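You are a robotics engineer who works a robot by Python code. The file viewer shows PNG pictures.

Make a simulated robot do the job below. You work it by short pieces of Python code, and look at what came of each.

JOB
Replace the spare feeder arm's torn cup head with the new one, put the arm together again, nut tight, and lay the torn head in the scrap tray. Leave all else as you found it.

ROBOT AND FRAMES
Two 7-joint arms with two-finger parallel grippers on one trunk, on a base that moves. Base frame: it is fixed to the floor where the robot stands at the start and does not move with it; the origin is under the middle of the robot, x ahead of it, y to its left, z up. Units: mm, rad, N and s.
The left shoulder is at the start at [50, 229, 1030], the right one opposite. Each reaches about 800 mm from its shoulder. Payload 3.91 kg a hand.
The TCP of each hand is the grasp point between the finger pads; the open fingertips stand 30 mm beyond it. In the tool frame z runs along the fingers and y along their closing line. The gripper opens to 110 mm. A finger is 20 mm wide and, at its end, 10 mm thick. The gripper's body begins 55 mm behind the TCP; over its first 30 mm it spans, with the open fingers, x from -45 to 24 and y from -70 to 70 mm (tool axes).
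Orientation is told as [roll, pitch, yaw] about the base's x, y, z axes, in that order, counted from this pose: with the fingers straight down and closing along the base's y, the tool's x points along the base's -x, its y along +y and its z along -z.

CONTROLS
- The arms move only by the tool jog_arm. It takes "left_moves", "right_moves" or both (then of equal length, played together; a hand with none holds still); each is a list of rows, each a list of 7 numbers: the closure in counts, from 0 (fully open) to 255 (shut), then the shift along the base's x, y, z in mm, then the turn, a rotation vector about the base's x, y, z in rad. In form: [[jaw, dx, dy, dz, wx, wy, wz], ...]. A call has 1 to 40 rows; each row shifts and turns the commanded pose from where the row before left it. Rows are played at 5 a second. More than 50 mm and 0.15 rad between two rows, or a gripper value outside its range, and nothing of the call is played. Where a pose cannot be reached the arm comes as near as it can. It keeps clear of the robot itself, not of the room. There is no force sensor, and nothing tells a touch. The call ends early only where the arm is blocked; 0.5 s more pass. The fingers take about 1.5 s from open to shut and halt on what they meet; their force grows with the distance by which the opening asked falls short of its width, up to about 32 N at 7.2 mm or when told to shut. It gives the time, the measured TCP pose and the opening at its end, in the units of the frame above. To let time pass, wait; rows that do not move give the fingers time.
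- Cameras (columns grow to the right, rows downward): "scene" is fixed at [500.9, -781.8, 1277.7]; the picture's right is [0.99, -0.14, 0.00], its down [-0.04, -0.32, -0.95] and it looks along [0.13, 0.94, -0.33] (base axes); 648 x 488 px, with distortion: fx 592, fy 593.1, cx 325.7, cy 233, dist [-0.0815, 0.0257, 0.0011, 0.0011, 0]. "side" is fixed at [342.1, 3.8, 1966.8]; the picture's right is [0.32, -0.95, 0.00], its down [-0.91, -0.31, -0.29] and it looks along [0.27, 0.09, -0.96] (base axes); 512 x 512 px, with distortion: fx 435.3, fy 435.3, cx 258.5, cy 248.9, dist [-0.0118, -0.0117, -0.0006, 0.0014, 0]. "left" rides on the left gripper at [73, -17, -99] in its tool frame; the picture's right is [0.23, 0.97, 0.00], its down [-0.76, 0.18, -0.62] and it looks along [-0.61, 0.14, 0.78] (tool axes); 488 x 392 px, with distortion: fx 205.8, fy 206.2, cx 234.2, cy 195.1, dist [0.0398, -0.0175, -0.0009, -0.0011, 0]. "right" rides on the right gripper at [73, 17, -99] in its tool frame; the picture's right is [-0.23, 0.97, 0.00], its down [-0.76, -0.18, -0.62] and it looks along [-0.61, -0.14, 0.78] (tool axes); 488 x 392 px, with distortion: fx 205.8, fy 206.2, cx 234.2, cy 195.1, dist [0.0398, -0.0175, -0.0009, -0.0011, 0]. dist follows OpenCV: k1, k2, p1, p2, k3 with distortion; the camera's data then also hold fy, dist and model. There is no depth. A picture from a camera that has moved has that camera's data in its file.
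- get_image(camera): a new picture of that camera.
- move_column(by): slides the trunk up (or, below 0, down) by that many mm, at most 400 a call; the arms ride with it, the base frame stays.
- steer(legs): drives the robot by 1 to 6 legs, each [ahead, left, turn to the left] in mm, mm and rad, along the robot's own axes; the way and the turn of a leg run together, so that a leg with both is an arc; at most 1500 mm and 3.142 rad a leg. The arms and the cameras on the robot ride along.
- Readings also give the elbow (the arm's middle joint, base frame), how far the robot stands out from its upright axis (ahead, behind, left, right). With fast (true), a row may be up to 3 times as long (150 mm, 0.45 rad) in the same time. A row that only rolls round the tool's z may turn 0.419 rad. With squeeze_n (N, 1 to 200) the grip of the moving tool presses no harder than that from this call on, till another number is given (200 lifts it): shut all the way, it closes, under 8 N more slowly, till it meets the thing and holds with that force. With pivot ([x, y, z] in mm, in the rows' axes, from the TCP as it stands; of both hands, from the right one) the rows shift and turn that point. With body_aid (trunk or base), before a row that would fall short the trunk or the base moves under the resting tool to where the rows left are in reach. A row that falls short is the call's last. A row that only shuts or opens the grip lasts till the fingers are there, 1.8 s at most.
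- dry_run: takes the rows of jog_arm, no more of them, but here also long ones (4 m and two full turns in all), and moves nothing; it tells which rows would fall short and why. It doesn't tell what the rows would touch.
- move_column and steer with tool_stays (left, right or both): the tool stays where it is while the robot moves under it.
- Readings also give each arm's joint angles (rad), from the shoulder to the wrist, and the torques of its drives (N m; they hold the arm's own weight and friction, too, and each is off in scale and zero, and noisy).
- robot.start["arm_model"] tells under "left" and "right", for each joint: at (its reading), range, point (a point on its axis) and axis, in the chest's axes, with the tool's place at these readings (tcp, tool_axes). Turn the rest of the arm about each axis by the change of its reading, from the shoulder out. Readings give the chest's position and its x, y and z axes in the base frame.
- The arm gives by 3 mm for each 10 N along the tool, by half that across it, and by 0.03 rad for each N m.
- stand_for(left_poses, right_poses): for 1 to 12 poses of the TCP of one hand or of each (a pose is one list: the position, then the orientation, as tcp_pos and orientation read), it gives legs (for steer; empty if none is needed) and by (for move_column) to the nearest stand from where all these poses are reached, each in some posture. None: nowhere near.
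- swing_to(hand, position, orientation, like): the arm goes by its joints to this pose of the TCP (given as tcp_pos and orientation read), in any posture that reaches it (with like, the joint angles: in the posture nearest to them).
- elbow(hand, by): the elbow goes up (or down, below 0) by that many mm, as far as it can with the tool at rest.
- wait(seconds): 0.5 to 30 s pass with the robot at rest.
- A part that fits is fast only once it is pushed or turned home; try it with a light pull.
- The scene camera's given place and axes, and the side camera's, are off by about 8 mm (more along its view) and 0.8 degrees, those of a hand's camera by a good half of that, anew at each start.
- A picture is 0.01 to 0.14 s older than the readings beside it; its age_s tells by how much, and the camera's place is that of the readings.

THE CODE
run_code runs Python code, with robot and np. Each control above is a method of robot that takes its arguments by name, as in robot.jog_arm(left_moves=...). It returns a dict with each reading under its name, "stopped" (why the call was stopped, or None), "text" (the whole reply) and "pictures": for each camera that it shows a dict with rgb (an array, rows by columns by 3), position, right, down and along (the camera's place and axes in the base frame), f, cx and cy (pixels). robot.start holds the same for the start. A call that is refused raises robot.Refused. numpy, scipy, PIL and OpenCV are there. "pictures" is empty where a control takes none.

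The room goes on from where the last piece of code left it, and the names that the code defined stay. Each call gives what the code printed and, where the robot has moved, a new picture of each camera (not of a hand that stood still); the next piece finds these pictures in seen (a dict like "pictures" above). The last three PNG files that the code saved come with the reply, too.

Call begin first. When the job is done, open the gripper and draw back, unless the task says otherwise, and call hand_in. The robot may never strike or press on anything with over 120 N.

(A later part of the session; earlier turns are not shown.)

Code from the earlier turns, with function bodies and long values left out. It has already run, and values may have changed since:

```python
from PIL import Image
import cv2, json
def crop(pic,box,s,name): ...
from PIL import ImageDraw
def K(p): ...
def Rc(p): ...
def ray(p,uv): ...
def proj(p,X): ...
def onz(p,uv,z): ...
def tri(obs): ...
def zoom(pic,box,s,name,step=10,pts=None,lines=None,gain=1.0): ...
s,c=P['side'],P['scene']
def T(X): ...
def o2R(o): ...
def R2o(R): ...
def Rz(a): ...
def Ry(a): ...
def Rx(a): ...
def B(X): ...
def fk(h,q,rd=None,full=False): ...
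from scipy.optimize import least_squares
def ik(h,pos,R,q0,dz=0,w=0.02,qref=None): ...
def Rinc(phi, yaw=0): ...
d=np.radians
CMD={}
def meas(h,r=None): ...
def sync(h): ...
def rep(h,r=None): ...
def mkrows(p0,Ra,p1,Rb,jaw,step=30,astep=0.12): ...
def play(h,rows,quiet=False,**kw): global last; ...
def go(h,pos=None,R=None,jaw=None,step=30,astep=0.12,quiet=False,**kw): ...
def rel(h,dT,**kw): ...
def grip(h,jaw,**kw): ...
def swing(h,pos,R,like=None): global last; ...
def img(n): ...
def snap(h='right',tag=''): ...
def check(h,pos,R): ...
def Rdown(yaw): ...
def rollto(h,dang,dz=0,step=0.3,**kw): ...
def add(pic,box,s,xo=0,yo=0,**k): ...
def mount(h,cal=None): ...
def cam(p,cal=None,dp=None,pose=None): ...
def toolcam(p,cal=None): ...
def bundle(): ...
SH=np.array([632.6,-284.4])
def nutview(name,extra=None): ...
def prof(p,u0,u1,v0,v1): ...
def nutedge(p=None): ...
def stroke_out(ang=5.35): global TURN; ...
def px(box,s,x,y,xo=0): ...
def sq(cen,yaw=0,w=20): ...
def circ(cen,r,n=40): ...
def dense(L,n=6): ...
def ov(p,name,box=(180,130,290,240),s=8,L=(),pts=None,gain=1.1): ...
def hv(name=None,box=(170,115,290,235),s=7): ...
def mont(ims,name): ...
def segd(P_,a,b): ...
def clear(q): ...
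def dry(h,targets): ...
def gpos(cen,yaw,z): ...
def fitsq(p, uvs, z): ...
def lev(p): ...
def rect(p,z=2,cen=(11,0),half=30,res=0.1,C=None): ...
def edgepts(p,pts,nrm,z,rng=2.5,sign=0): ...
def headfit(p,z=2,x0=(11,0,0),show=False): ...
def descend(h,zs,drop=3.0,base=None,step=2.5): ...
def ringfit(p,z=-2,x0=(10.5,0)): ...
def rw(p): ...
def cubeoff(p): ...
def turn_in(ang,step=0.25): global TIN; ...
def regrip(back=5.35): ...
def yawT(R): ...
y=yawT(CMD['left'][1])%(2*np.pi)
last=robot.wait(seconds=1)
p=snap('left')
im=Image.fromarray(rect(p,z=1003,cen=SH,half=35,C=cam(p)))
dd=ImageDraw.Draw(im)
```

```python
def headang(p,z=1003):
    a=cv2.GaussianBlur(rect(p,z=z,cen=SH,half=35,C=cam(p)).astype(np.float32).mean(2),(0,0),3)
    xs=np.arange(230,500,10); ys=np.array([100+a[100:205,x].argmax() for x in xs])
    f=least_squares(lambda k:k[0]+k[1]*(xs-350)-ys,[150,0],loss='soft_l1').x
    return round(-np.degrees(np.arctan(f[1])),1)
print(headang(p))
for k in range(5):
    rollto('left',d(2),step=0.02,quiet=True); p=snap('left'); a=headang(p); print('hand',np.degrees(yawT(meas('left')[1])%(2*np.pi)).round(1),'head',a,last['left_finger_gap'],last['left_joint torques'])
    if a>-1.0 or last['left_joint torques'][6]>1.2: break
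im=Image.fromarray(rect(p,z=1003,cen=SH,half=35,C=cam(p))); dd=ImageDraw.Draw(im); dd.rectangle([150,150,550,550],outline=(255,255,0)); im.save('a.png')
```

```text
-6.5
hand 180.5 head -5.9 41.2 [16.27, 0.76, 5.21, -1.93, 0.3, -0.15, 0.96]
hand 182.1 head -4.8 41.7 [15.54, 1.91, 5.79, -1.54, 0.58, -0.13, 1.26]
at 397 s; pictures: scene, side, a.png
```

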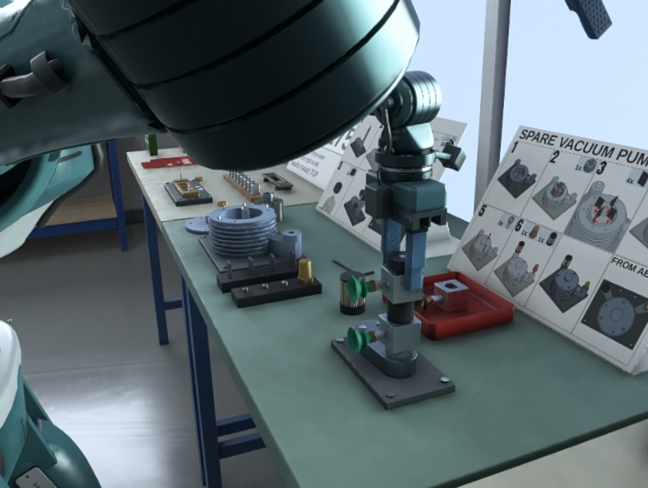

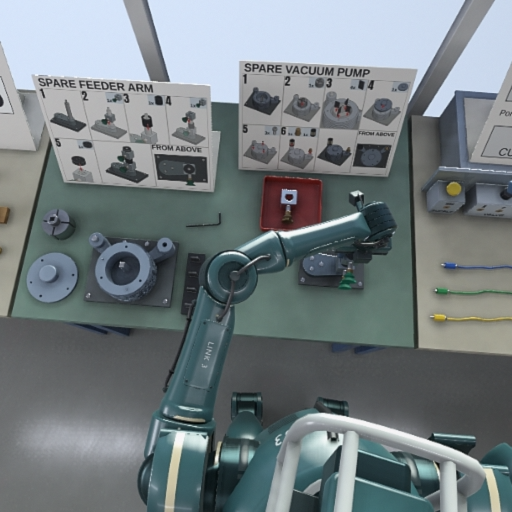

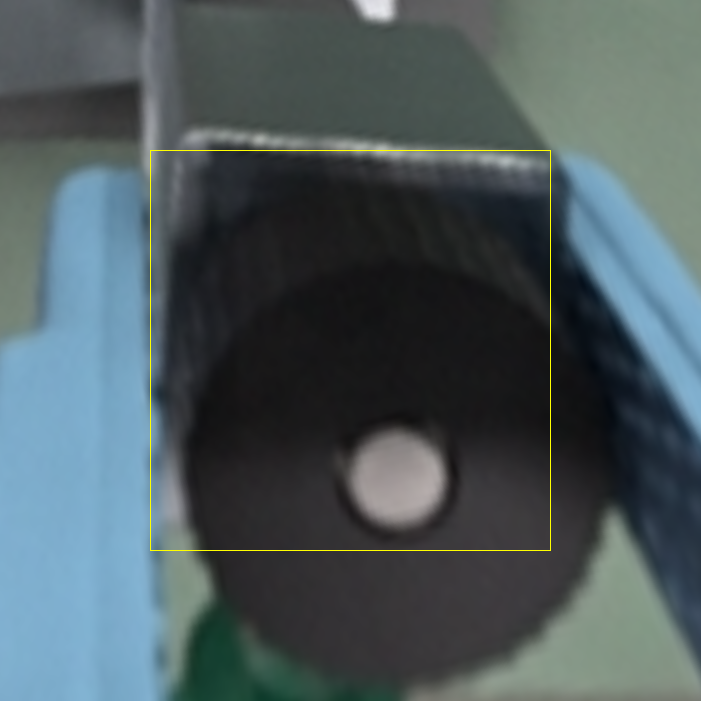

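```python
last=robot.wait(seconds=1); p=snap('left'); print(headang(p),last['left_finger_gap'],last['left_joint torques'])
for k in range(6):
    rollto('left',d(1.2),step=0.01,quiet=True); last=robot.wait(seconds=0.6); p=snap('left'); a=headang(p); print('hand',np.degrees(yawT(meas('left')[1])%(2*np.pi)).round(1),'head',a,last['left_finger_gap'],last['left_joint torques'])
    if a>-0.3 or last['left_joint torques'][6]>1.45 or last['left_finger_gap']>43: break
im=Image.fromarray(rect(p,z=1003,cen=SH,half=35,C=cam(p))); dd=ImageDraw.Draw(im); dd.rectangle([150,150,550,550],outline=(255,255,0)); im.save('a.png')
```

```text
-3.5 41.7 [15.16, 1.4, 5.86, -1.3, 0.07, -0.08, 0.71]
hand 184.8 head -2.0 41.7 [15.46, 1.88, 4.59, -0.99, 0.27, 0.61, 0.65]
hand 186.0 head -0.9 41.7 [15.2, 0.82, 5.72, -0.86, 0.38, 0.3, 0.67]
hand 187.2 head 0.3 41.7 [16.17, 1.03, 5.57, -1.59, 0.14, -0.11, 0.61]
at 403 s; pictures: scene, left, side, a.png
```

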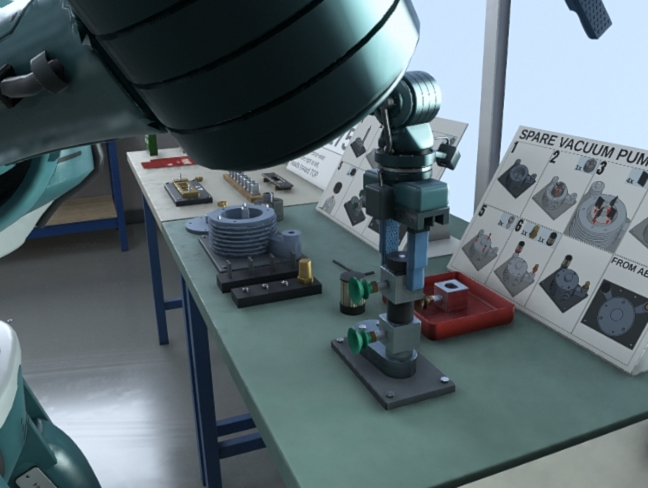

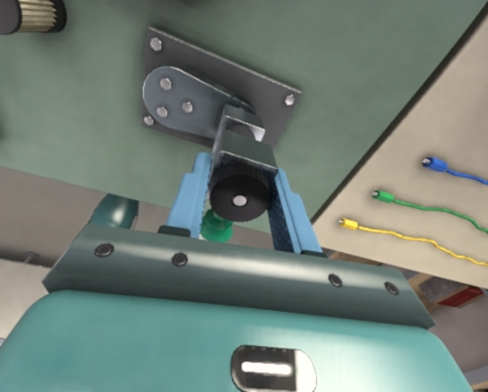

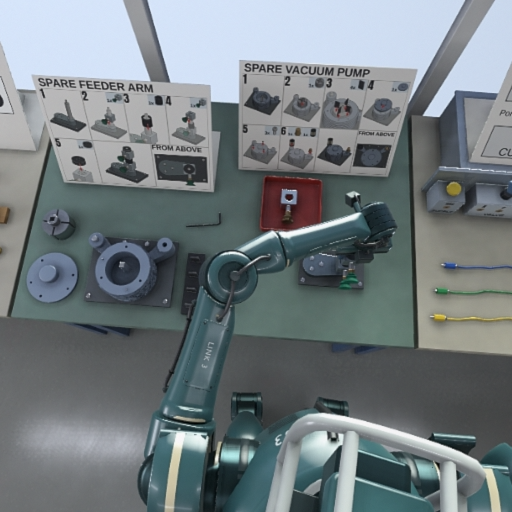

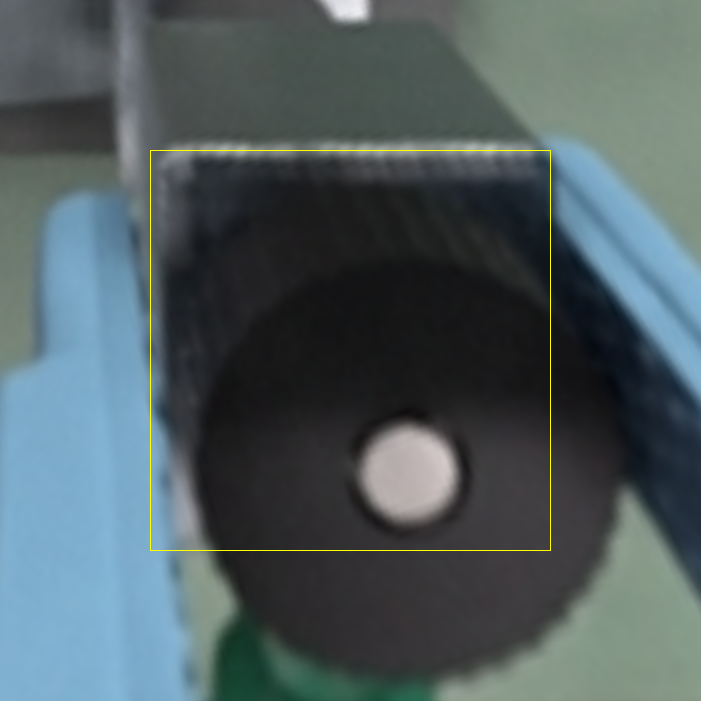

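```python
grip('left',115)
go('left',B([632.6,-284.4,1038]),step=6)
grip('left',255)
for k in range(8):
    turn_in(0.04,step=0.04); print('head',headang(snap('left')))
    if last['left_joint torques'][6]<-0.62: break
```

```text
t=403.3 left T=[ 632.88 -285.33 1016.4 ] err=[ 0.08 -0.93  0.4 ] rot(deg)=[-0.02 -0.23  0.32] gap=60.6 q=[ 1.7  -0.12 -1.88  1.07 -1.3   1.35  1.29] stop=None
t=404.5 left T=[ 631.06 -283.2  1039.3 ] err=[-1.54  1.2   1.3 ] rot(deg)=[-0.02 -0.29  0.32] gap=60.6 q=[ 1.76 -0.11 -1.88  1.09 -1.25  1.38  1.29] stop=None
t=405.2 left T=[ 631.08 -283.52 1039.2 ] err=[-1.52  0.88  1.2 ] rot(deg)=[-0.14 -0.25  0.21] gap=36.8 q=[ 1.76 -0.11 -1.87  1.09 -1.25  1.37  1.29] stop=None
in 4.39 z 1038.7 cmd 1038.0 lag 0.002 gap 36.6 q7 1.237 [15.0, 0.89, 5.57, -1.69, -0.07, 0.15, 0.04]
head 0.0
in 4.39 z 1038.7 cmd 1038.0 lag 0.01 gap 36.4 q7 1.21 [14.84, 1.71, 5.34, -1.04, 0.05, 0.31, 0.08]
head -0.8
in 4.4 z 1038.7 cmd 1038.0 lag 0.022 gap 36.4 q7 1.18 [14.98, 0.36, 5.74, -1.21, -0.18, 0.11, -0.39]
head -0.4
in 4.41 z 1038.7 cmd 1038.0 lag 0.03 gap 36.4 q7 1.145 [15.15, 0.14, 5.93, -1.46, -0.19, -0.04, -0.49]
head -0.6
in 4.41 z 1038.3 cmd 1037.9 lag 0.027 gap 36.5 q7 1.103 [15.12, 0.57, 6.21, -1.19, -0.22, -0.09, -0.6]
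head -1.2
in 4.42 z 1038.3 cmd 1037.9 lag 0.021 gap 36.5 q7 1.056 [15.74, 0.34, 5.77, -1.04, -0.26, -0.04, -0.6]
head -1.5
in 4.43 z 1038.3 cmd 1037.9 lag 0.029 gap 36.5 q7 1.023 [15.51, 0.69, 6.23, -1.16, -0.27, -0.12, -0.64]
head -2.2
at 408 s; pictures: scene, left, side
```

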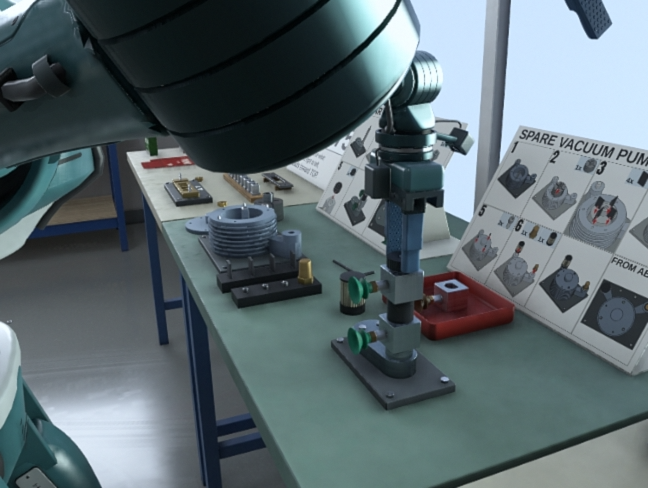

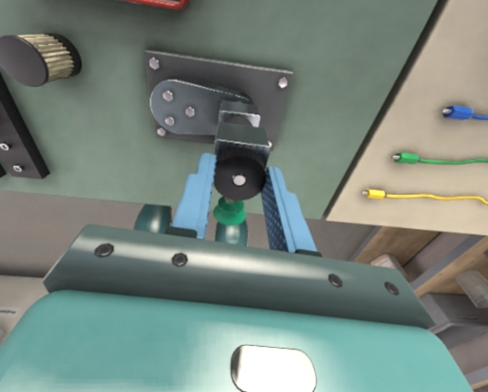

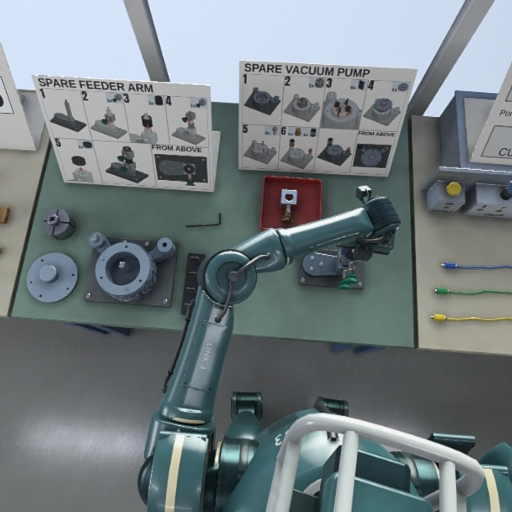

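```python
grip('left',100)
go('left',B([632.6,-284.4,1085]),step=12)
y=yawT(CMD['left'][1])%(2*np.pi); rollto('left',np.pi-y,step=0.3)
p=snap('left'); zoom(p,(140,30,340,230),5,'c.png')
go('left',B([600,-200,1200]),jaw=0)
go('left',B([520,20,1300]))
go('right',B([640,-500,1360]),jaw=0)
last=robot.wait(seconds=3)
sc=img('scene'); sd=img('side'); print(nutedge(sc))
mont([zoom(q,(320,235,530,420),4.3,None,gain=1.15) for q in(c,sc)],'a.png')
mont([zoom(q,(10,40,430,350),2.2,None,step=0) for q in(s,sd)],'b.png')
```

```text
t=409.1 left T=[ 632.64 -282.69 1039.6 ] err=[0.04 1.71 1.68] rot(deg)=[-0.03  0.18  0.04] gap=67.4 q=[ 1.74 -0.11 -1.85  1.07 -1.27  1.4   0.99] stop=None
t=410.3 left T=[ 631.59 -283.55 1085.9 ] err=[-1.01  0.85  0.9 ] rot(deg)=[-0.03  0.18  0.04] gap=67.4 q=[ 1.82 -0.11 -1.8   1.06 -1.23  1.47  0.99] stop=None
t=410.9 left T=[ 631.64 -283.36 1085.6 ] err=[-0.96  1.04  0.6 ] rot(deg)=[-0.06 -0.    0.26] gap=67.4 q=[ 1.82 -0.11 -1.81  1.06 -1.22  1.47  1.13] stop=None
t=412.3 left T=[ 599.   -200.85 1201.  ] err=[-1.   -0.85  1.  ] rot(deg)=[-0.17 -0.06  0.37] gap=110.1 q=[ 2.04  0.18 -1.7   1.37 -1.11  1.62  1.18] stop=None
t=414.5 left T=[ 520.14   21.44 1299.9 ] err=[ 0.14  1.44 -0.1 ] rot(deg)=[-0.29 -0.    0.26] gap=110.1 q=[ 2.36  0.83 -1.73  1.75 -0.96  1.88  0.99] stop=None
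t=415.6 right T=[ 640.22 -499.31 1362.7 ] err=[0.22 0.69 2.7 ] rot(deg)=[-0.09  0.01 -0.06] gap=110.0 q=[ 2.    0.96 -1.21  1.68  1.44 -1.73 -2.47] stop=None
261.42549371633754
at 419 s; pictures: scene, right, left, side, c.png, a.png, b.png
```

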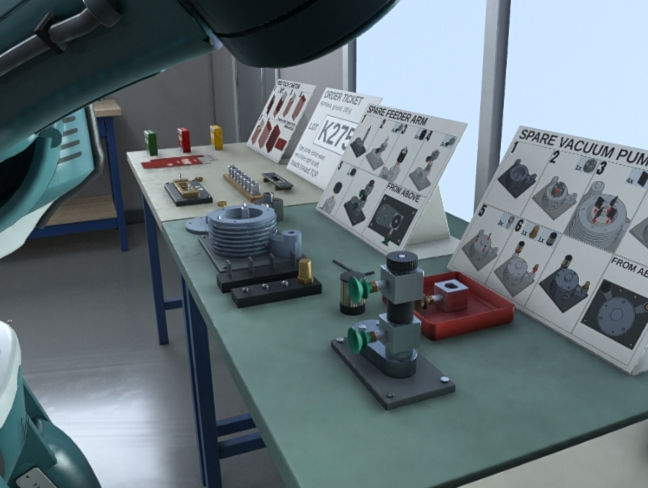

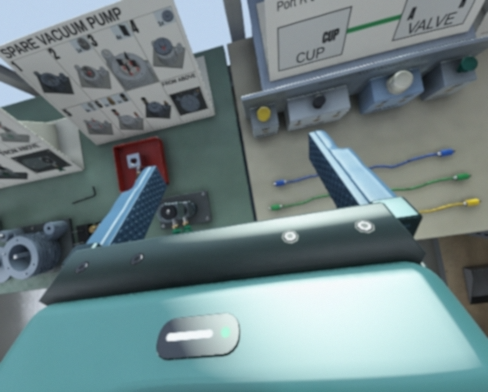

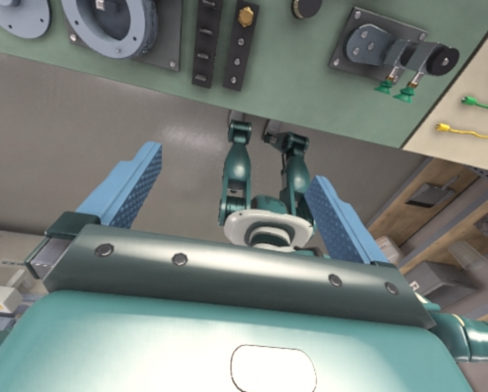

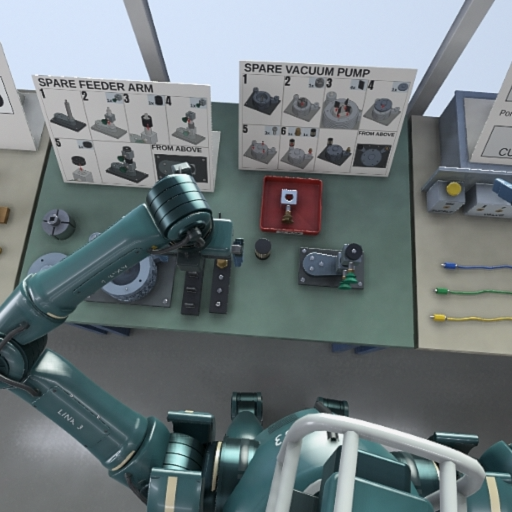

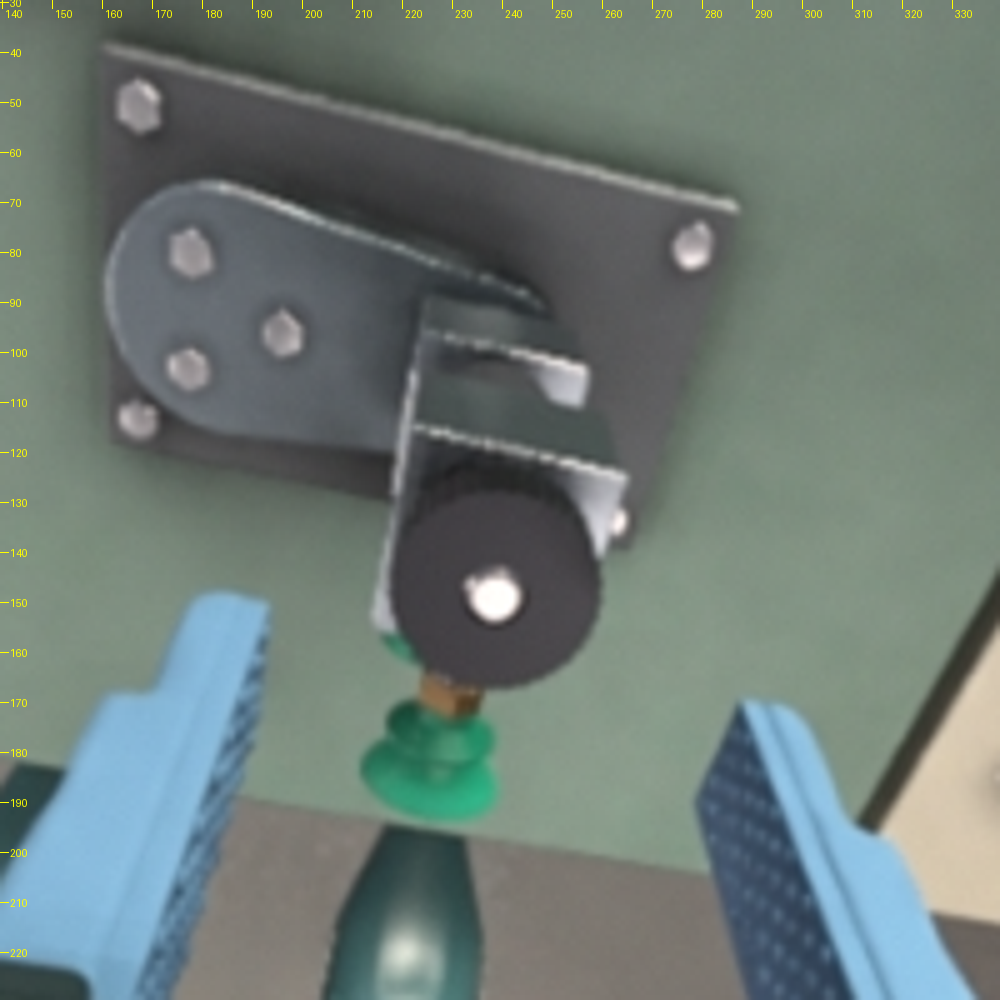

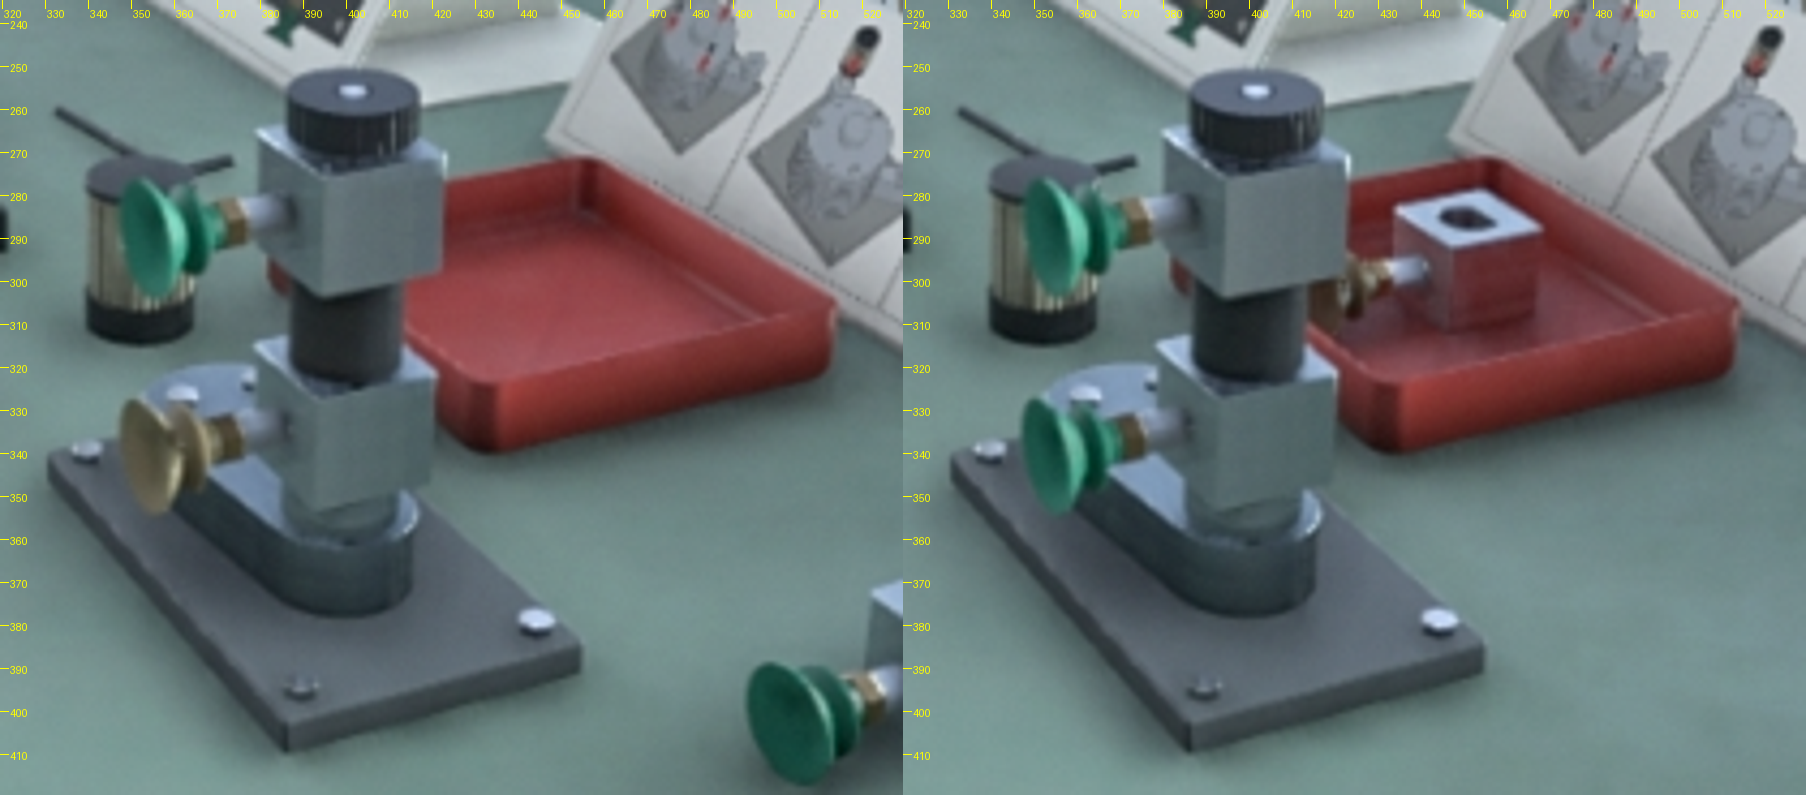

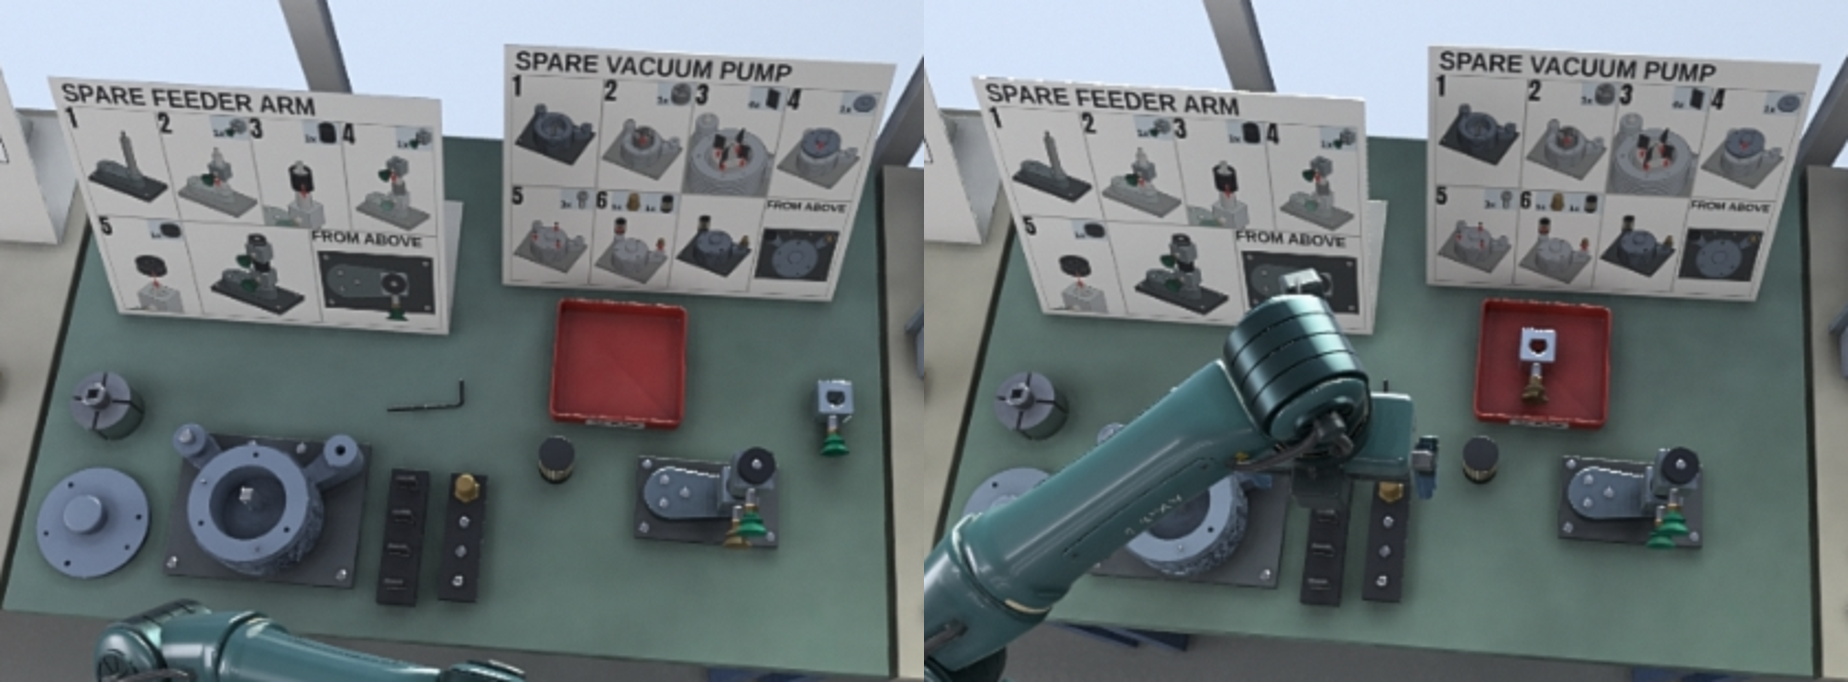

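Request:
hand_in()

```text
Handed in.
```

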